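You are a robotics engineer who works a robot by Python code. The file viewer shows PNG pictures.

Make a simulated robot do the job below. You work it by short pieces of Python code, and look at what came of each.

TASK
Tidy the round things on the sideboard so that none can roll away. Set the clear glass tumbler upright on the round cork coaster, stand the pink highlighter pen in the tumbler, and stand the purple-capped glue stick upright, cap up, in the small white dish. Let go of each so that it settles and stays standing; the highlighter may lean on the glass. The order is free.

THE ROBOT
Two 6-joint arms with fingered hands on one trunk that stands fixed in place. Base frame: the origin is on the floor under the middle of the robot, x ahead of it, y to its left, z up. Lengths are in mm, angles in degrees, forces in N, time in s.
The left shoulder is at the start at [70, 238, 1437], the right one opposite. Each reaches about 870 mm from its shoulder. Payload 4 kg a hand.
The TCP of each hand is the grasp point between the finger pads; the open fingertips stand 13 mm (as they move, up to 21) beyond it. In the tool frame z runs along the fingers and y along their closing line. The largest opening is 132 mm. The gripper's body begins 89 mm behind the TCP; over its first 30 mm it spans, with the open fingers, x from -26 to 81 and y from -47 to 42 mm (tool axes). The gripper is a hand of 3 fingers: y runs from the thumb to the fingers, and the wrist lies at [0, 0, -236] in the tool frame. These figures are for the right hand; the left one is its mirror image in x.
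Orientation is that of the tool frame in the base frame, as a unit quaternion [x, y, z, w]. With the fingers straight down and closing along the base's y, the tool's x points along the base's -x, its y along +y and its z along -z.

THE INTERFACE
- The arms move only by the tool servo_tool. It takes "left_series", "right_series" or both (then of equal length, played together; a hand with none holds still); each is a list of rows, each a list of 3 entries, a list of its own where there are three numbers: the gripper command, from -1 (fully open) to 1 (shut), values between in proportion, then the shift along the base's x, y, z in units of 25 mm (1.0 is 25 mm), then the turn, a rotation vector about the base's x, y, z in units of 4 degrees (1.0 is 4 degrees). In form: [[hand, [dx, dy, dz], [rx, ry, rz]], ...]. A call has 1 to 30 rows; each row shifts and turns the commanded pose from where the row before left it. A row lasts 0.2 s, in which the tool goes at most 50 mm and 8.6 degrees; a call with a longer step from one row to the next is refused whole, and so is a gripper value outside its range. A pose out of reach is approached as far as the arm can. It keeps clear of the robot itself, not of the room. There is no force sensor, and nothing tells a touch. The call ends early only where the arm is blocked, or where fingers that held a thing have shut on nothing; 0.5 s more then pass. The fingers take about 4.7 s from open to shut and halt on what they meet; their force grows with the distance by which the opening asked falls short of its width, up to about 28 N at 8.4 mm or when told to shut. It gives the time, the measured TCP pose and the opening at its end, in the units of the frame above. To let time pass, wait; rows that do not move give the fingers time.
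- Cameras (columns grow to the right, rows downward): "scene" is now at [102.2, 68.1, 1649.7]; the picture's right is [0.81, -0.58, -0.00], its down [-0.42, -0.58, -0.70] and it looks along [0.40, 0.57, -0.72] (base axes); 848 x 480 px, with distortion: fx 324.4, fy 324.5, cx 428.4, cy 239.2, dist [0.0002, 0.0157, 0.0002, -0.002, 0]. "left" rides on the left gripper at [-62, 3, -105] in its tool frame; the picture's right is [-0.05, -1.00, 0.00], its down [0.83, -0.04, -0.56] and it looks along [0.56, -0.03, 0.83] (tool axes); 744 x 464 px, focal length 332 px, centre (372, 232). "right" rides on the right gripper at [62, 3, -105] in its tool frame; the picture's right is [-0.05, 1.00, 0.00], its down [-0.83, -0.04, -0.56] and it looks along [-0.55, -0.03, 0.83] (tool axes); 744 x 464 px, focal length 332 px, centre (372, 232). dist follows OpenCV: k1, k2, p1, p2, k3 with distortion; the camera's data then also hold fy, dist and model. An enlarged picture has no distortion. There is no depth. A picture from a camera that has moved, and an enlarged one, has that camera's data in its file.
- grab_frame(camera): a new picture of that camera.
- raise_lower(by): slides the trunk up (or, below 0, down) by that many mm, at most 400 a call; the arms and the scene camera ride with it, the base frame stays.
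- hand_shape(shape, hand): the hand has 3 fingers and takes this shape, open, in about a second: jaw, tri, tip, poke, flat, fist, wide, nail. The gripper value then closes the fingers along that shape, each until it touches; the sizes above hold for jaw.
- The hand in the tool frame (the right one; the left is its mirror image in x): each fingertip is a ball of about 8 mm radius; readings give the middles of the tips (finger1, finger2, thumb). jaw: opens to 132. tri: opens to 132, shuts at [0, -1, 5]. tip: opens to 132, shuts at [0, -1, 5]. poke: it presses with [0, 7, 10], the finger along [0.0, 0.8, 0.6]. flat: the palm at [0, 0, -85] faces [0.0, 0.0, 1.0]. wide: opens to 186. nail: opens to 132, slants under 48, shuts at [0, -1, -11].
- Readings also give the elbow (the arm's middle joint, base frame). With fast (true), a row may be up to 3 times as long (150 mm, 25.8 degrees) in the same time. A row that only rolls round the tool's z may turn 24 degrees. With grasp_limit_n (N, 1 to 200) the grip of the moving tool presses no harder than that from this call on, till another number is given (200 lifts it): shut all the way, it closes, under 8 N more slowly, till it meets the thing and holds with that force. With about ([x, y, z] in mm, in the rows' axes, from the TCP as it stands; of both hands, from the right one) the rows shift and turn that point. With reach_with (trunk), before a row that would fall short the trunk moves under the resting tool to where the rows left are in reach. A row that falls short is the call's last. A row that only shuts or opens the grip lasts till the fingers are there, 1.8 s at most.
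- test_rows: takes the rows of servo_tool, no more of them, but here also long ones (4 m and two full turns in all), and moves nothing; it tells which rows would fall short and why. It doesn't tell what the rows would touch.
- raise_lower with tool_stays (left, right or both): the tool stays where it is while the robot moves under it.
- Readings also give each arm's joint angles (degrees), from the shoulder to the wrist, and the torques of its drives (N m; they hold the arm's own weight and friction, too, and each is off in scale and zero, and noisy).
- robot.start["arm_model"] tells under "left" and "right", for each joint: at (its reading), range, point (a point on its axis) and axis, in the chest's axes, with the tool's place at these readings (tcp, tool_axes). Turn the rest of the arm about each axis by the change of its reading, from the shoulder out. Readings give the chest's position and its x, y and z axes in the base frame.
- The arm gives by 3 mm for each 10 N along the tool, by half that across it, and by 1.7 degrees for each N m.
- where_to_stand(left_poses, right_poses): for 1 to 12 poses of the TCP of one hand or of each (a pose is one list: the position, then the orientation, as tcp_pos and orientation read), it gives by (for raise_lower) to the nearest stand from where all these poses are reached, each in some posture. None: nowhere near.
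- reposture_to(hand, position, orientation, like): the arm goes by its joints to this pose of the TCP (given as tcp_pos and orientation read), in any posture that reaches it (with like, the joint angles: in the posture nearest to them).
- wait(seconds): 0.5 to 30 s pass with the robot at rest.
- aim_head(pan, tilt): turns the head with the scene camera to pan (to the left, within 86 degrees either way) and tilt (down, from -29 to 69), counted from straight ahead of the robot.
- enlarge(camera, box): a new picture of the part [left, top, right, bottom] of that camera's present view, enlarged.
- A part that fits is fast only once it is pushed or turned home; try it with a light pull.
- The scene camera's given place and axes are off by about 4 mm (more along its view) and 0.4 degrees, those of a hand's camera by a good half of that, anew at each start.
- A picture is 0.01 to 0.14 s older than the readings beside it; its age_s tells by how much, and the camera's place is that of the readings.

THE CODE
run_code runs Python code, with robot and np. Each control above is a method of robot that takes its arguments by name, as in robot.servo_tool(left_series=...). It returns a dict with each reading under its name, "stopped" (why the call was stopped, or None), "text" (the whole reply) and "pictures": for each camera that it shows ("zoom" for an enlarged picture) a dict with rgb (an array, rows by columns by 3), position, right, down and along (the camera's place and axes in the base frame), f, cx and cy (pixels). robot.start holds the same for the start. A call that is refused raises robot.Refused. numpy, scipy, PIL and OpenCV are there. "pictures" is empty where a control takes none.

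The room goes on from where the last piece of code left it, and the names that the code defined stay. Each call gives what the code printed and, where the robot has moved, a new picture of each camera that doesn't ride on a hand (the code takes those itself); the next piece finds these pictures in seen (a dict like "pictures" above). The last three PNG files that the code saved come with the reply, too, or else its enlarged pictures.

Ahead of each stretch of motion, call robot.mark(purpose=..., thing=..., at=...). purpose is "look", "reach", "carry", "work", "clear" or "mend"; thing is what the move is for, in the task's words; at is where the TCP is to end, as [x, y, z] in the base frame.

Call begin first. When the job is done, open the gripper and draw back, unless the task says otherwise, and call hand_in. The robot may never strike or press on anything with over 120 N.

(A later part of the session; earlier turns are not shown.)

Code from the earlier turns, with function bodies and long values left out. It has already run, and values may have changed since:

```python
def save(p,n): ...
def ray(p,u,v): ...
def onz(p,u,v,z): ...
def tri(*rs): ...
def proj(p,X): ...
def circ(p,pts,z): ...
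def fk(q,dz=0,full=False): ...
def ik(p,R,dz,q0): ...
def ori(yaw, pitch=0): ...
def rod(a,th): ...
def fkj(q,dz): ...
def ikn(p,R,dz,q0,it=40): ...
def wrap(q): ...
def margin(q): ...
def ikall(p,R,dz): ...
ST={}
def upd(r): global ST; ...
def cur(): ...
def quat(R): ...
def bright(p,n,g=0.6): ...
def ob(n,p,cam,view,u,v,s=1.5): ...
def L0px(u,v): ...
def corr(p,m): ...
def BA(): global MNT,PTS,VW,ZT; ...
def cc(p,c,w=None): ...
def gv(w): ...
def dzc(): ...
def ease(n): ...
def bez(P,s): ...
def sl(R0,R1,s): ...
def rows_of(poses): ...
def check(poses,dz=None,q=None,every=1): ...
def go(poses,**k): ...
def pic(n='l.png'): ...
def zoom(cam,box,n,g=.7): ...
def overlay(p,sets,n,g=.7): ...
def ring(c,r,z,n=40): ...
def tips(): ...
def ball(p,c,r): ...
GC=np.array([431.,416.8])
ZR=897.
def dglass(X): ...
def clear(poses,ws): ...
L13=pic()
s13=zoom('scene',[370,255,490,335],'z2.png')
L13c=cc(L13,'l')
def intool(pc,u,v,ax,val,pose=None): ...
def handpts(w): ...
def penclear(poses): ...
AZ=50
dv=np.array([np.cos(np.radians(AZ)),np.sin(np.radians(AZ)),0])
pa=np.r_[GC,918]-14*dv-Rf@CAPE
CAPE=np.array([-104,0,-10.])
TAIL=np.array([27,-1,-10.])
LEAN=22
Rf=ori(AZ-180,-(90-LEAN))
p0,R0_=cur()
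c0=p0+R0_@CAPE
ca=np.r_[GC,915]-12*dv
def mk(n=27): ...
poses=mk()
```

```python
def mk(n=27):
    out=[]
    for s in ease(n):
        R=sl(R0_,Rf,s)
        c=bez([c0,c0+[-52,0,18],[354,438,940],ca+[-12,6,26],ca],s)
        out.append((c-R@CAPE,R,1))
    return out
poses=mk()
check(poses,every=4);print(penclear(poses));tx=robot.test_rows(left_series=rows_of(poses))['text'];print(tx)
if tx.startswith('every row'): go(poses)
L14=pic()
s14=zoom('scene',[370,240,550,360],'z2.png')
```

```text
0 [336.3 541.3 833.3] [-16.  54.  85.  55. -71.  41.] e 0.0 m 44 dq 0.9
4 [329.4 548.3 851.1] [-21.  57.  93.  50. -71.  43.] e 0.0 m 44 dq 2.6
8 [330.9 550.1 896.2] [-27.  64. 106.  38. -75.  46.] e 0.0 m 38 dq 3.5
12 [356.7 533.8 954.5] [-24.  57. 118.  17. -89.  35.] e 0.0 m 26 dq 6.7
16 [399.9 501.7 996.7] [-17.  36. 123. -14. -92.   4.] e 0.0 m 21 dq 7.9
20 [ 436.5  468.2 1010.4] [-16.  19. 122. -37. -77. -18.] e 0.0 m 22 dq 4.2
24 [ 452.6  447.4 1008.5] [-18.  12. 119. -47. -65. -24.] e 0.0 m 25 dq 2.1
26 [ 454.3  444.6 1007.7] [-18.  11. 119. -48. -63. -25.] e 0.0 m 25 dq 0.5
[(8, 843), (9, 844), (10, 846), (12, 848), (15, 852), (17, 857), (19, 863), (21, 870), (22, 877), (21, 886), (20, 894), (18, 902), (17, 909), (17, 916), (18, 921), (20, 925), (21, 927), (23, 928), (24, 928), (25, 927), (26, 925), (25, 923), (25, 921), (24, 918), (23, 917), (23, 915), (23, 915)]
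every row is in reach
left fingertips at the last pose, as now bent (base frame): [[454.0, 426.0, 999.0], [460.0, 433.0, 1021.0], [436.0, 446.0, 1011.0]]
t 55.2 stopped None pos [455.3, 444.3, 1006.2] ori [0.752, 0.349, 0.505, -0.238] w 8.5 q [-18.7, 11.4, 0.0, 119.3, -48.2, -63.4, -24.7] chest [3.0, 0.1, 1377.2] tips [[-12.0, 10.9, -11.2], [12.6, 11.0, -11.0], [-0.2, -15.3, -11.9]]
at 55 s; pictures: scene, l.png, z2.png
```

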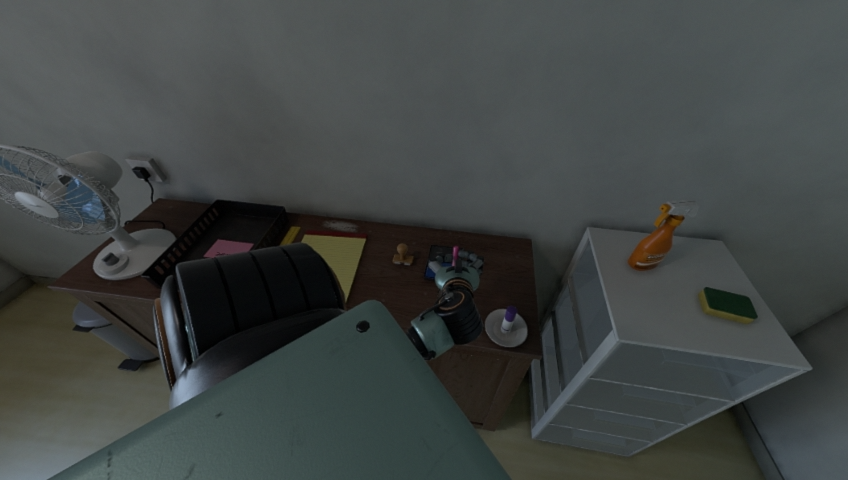

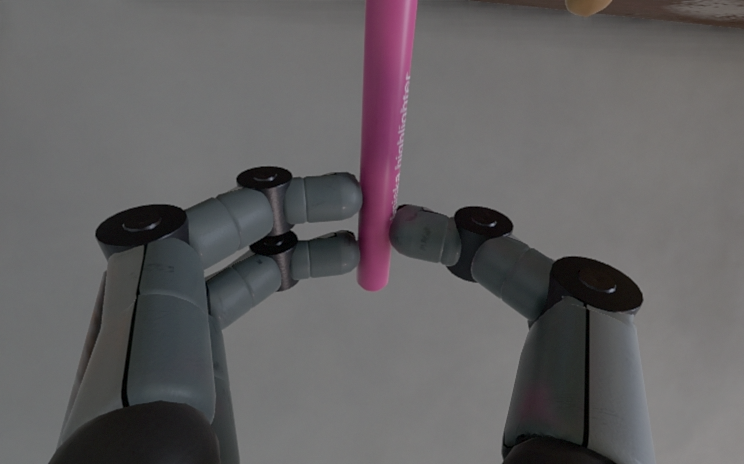

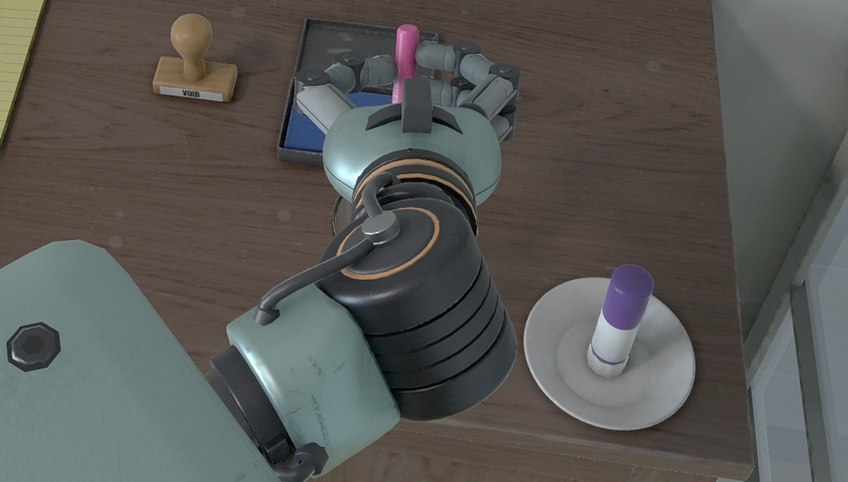

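```python
p0,R0_=cur()
cb=np.r_[GC,837]-8*dv;pb=cb-Rf@CAPE
poses=[(bez([p0,pb],s),sl(R0_,Rf,s),1) for s in ease(9)]
check(poses,every=4);print(clear(poses,[10]*30));print(penclear(poses));tx=robot.test_rows(left_series=rows_of(poses))['text'];print(tx)
if tx.startswith('every row'): go(poses)
L15=pic()
overlay(cc(L15,'l'),[(ring(GC,39.4,ZR,80),(0,255,0))],'l.png')
s15=zoom('scene',[400,255,520,335],'z2.png')
```

```text
0 [ 455.4  444.4 1003.6] [-18.  11. 118. -48. -63. -24.] e 0.0 m 26 dq 1.2
4 [456.2 446.2 961.6] [-18.  10. 111. -53. -57. -18.] e 0.0 m 33 dq 2.4
8 [456.9 447.6 929.7] [-17.   9. 104. -57. -54. -12.] e 0.0 m 32 dq 0.5
[75, 69, 60, 50, 40, 32, 24, 17, 14]
[(21, 911), (19, 904), (18, 894), (19, 882), (19, 869), (20, 857), (15, 847), (12, 840), (11, 837)]
every row is in reach
left fingertips at the last pose, as now bent (base frame): [[456.0, 430.0, 923.0], [461.0, 436.0, 945.0], [438.0, 449.0, 934.0]]
t 57.3 stopped None pos [456.5, 448.1, 930.0] ori [0.751, 0.352, 0.507, -0.236] w 7.9 q [-18.2, 8.9, 0.0, 105.1, -56.6, -54.0, -12.2] chest [3.3, -1.1, 1376.6] tips [[-12.2, 10.2, -11.2], [12.6, 11.0, -11.0], [0.3, -15.5, -10.5]]
at 57 s; pictures: scene, l.png, z2.png
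```

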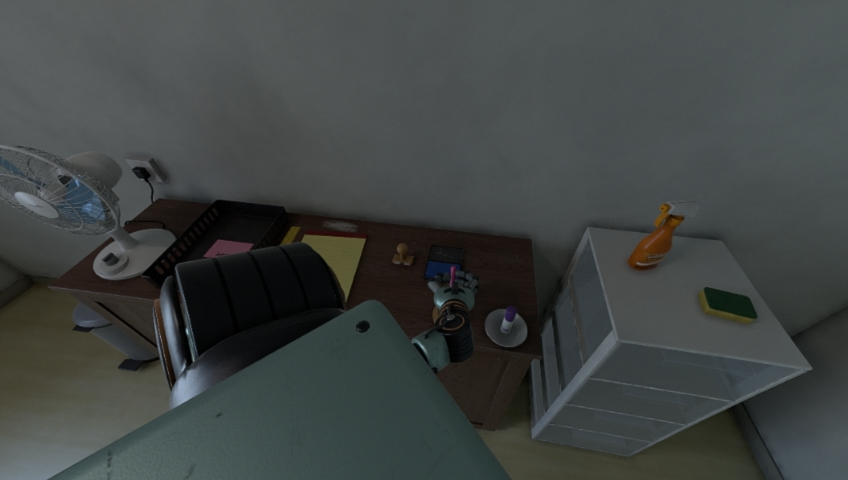

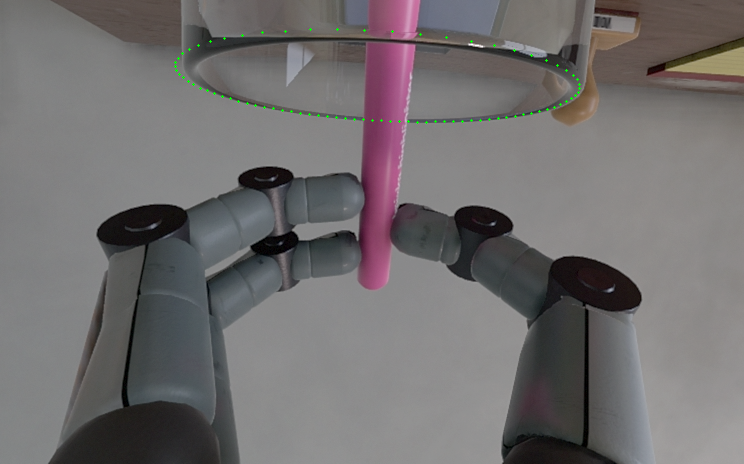

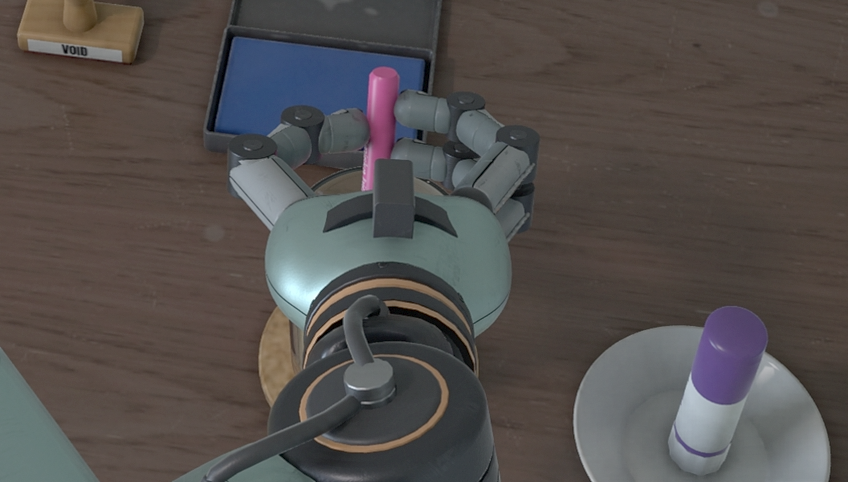

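```python
p0,R0_=cur()
pb=p0+[0,0,-13]-1.0*dv
go([(bez([p0,pb],s),R0_,1) for s in ease(4)])
L16=pic('l2.png')
if not ST['stopped']:
    robot.mark(purpose='clear',thing='pink highlighter pen',at=[400,380,1010])
    upd(robot.servo_tool(left_series=[[gv(44),[0,0,0],[0,0,0]]]))
L17=pic()
s17=zoom('scene',[400,255,520,335],'z2.png')
```

```text
t 58.6 stopped None pos [454.5, 447.4, 915.4] ori [0.751, 0.351, 0.507, -0.235] w 7.9 q [-17.8, 8.4, 0.0, 102.3, -58.6, -52.6, -9.9] chest [3.2, -1.1, 1376.6] tips [[-12.2, 10.2, -11.2], [12.6, 11.0, -11.0], [0.3, -15.5, -10.5]]
t 59.8 stopped None pos [454.5, 447.4, 915.5] ori [0.75, 0.352, 0.507, -0.237] w 47.3 q [-17.8, 8.4, 0.0, 102.4, -58.5, -52.6, -9.9] chest [3.2, -1.1, 1376.6] tips [[-11.7, 28.8, -10.3], [11.9, 29.3, -10.4], [0.1, -30.8, -11.8]]
at 60 s; pictures: scene, l2.png, l.png, z2.png
```

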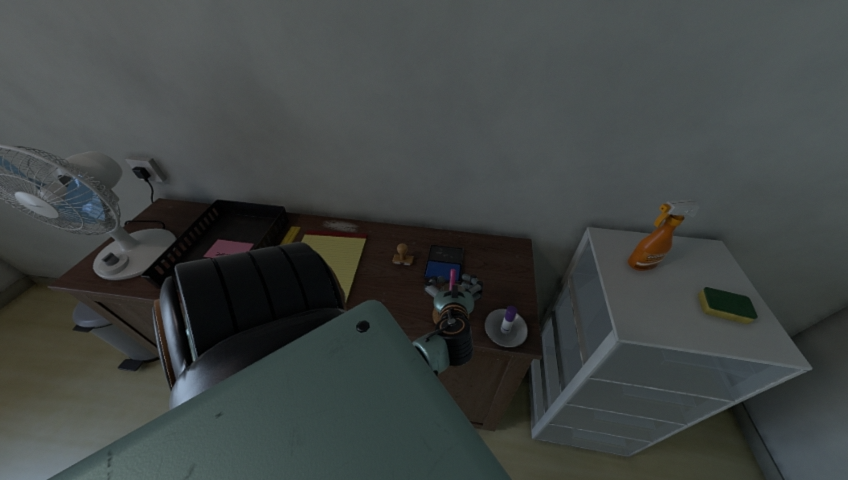

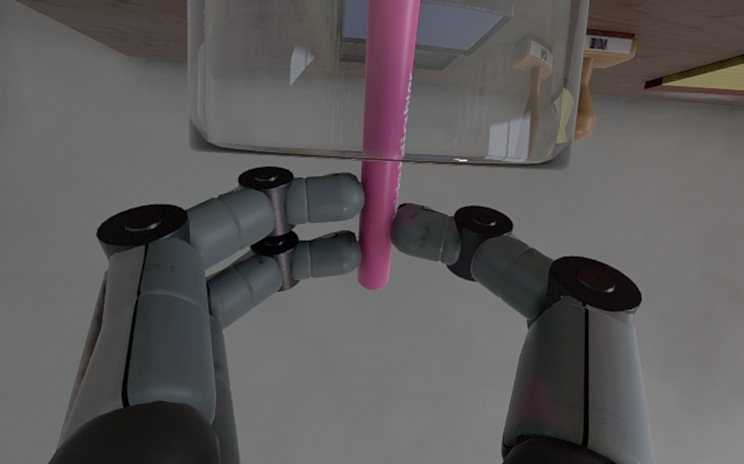

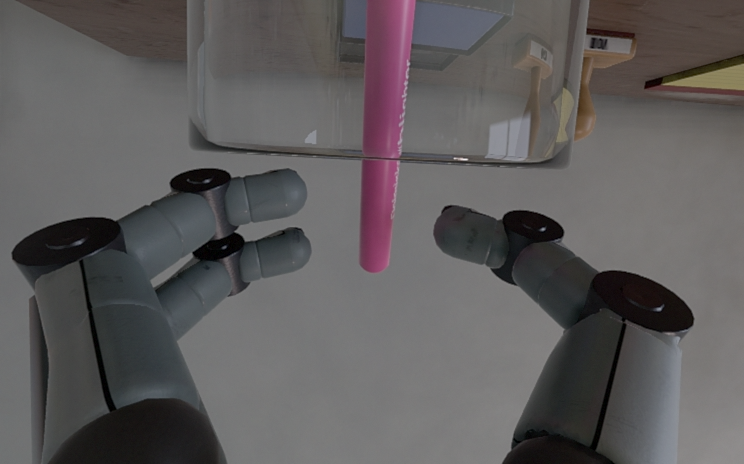

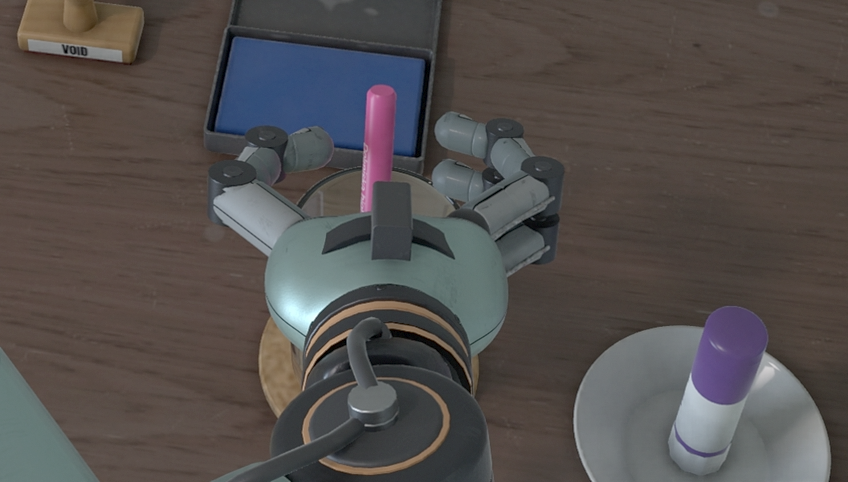

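```python
p0,R0_=cur()
pe=np.array([335,440,1010.]);Re=ori(58-180,-(90-LEAN))
ss=ease(14)
poses=[(bez([p0,p0+[0,0,45]-20*dv,p0+[0,0,85]-50*dv,pe],s),sl(R0_,Re,(s-.3)/.7),gv(46) if s<.1 else -1) for s in ss]
check(poses,every=3);print(clear(poses,[47]*30));tx=robot.test_rows(left_series=rows_of(poses))['text'];print(tx)
robot.mark(purpose='clear',thing='pink highlighter pen',at=pe.tolist())
if tx.startswith('every row'): go(poses)
s18=zoom('scene',[410,255,550,360],'z1.png')
s19=zoom('scene',[280,190,580,380],'z2.png')
```

```text
0 [453.9 446.7 917.5] [-17.   8. 102. -59. -53. -10.] e 0.0 m 31 dq 0.3
3 [445.6 437.9 941.5] [-20.   7. 108. -57. -55. -14.] e 0.0 m 30 dq 2.7
6 [422.7 426.4 976.1] [-23.   4. 117. -58. -59. -19.] e 0.0 m 27 dq 3.0
9 [ 379.4  427.5 1001. ] [-29.   3. 126. -59. -63. -20.] e 0.0 m 18 dq 2.7
12 [ 338.8  438.7 1009.6] [-36.   6. 131. -58. -66. -16.] e 0.0 m 13 dq 1.8
13 [ 335.  440. 1010.] [-37.   7. 131. -58. -67. -15.] e 0.0 m 13 dq 0.7
[3, 9, 17, 27, 39, 50, 61, 71, 79, 85, 90, 94, 96, 97]
every row is in reach
left fingertips at the last pose, as now bent (base frame): [[353.0, 412.0, 1004.0], [358.0, 419.0, 1026.0], [304.0, 447.0, 1016.0]]
t 62.8 stopped None pos [336.8, 440.3, 1012.5] ori [0.725, 0.399, 0.492, -0.27] w 131.3 q [-37.4, 6.8, 0.0, 132.0, -58.5, -66.1, -15.2] chest [2.9, 0.4, 1377.1] tips [[-11.7, 73.3, 4.9], [11.4, 74.5, 4.5], [-0.6, -74.5, 4.0]]
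at 63 s; pictures: scene, z1.png, z2.png
```

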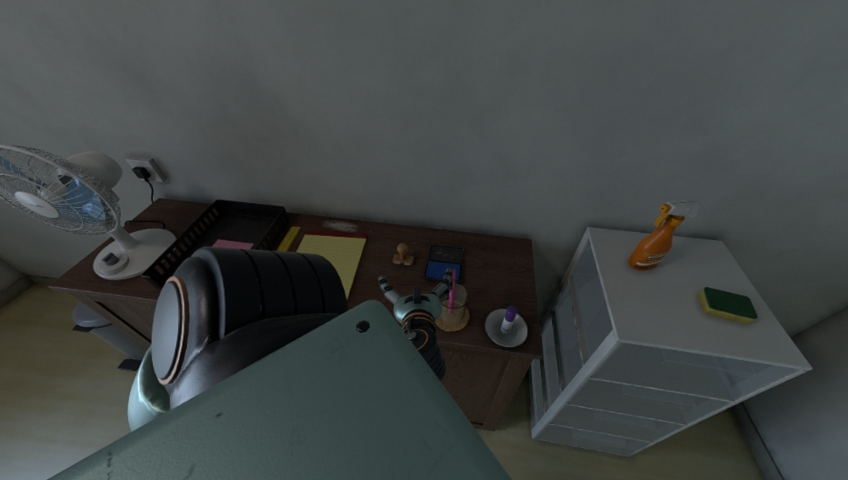

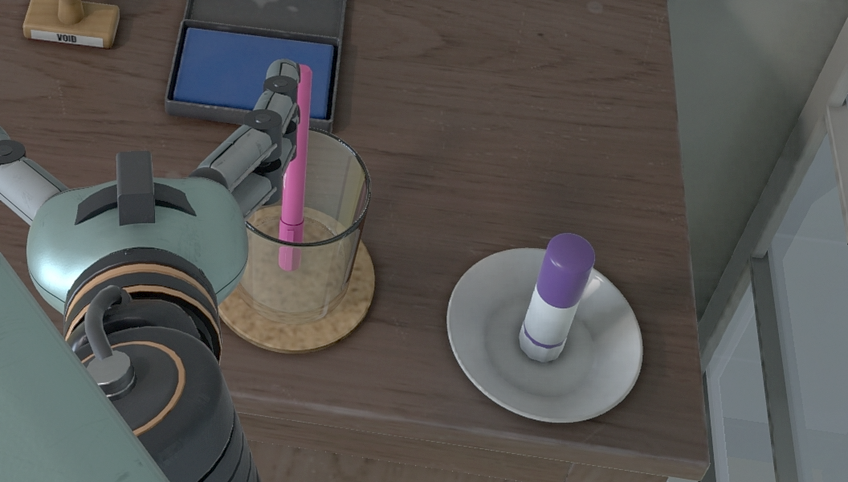

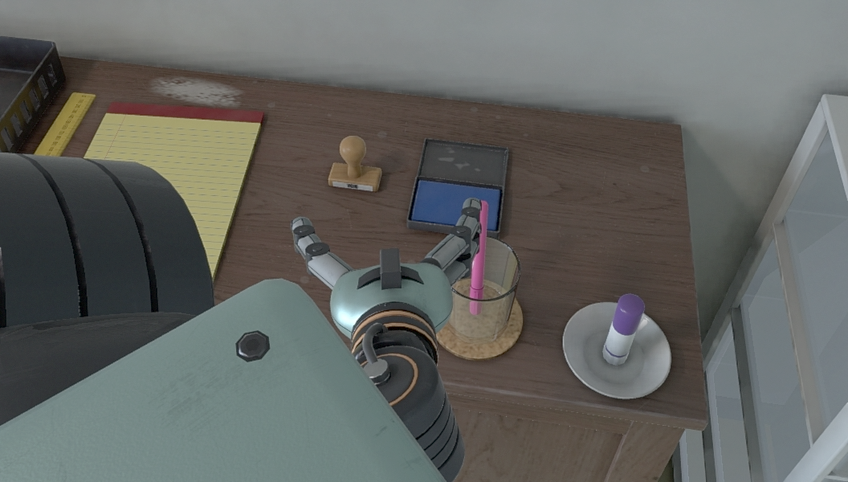

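```python
upd(robot.wait(seconds=2))
s20=zoom('scene',[410,255,550,360],'z1.png')
print('pen foot',onz(cc(s20,'s'),289,264,820),'tips',tips())
```

```text
t 64.8 stopped None pos [336.6, 440.2, 1012.7] ori [0.725, 0.399, 0.492, -0.271] w 131.3 q [-37.4, 6.8, 0.0, 132.0, -58.6, -66.2, -15.2] chest [3.0, 0.2, 1377.1] tips [[-11.7, 73.3, 4.9], [11.4, 74.5, 4.5], [-0.6, -74.5, 4.0]]
pen foot [428.2 414.4 820. ] tips [[ 398.7  401.2 1000. ]
 [ 404.   407.4 1021.6]
 [ 275.5  483.  1010.7]]
at 65 s; pictures: scene, z1.png
```

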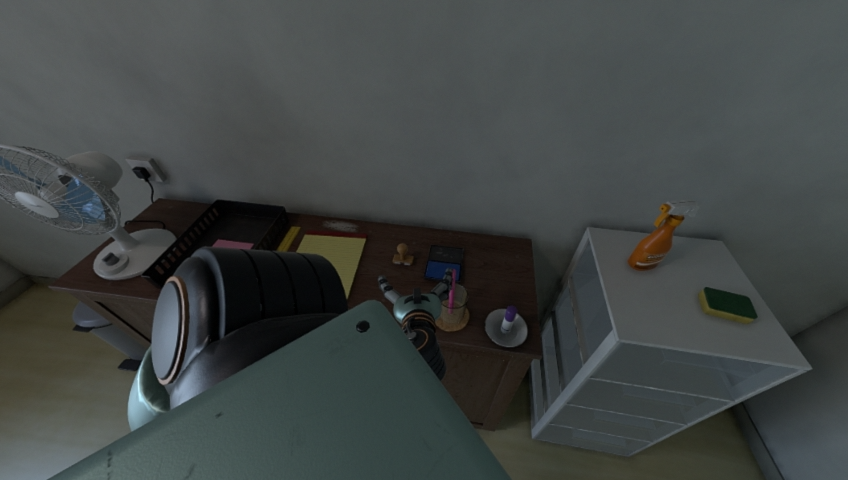

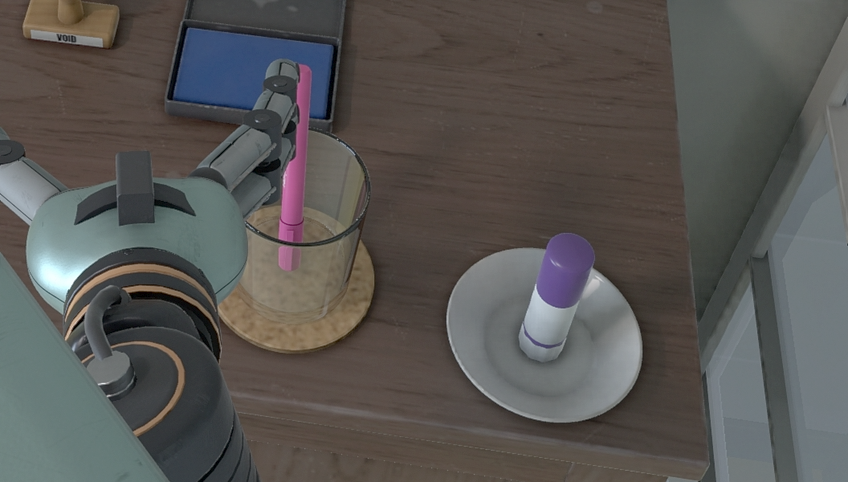

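Request:
hand_in()

```text
Handed in.
```

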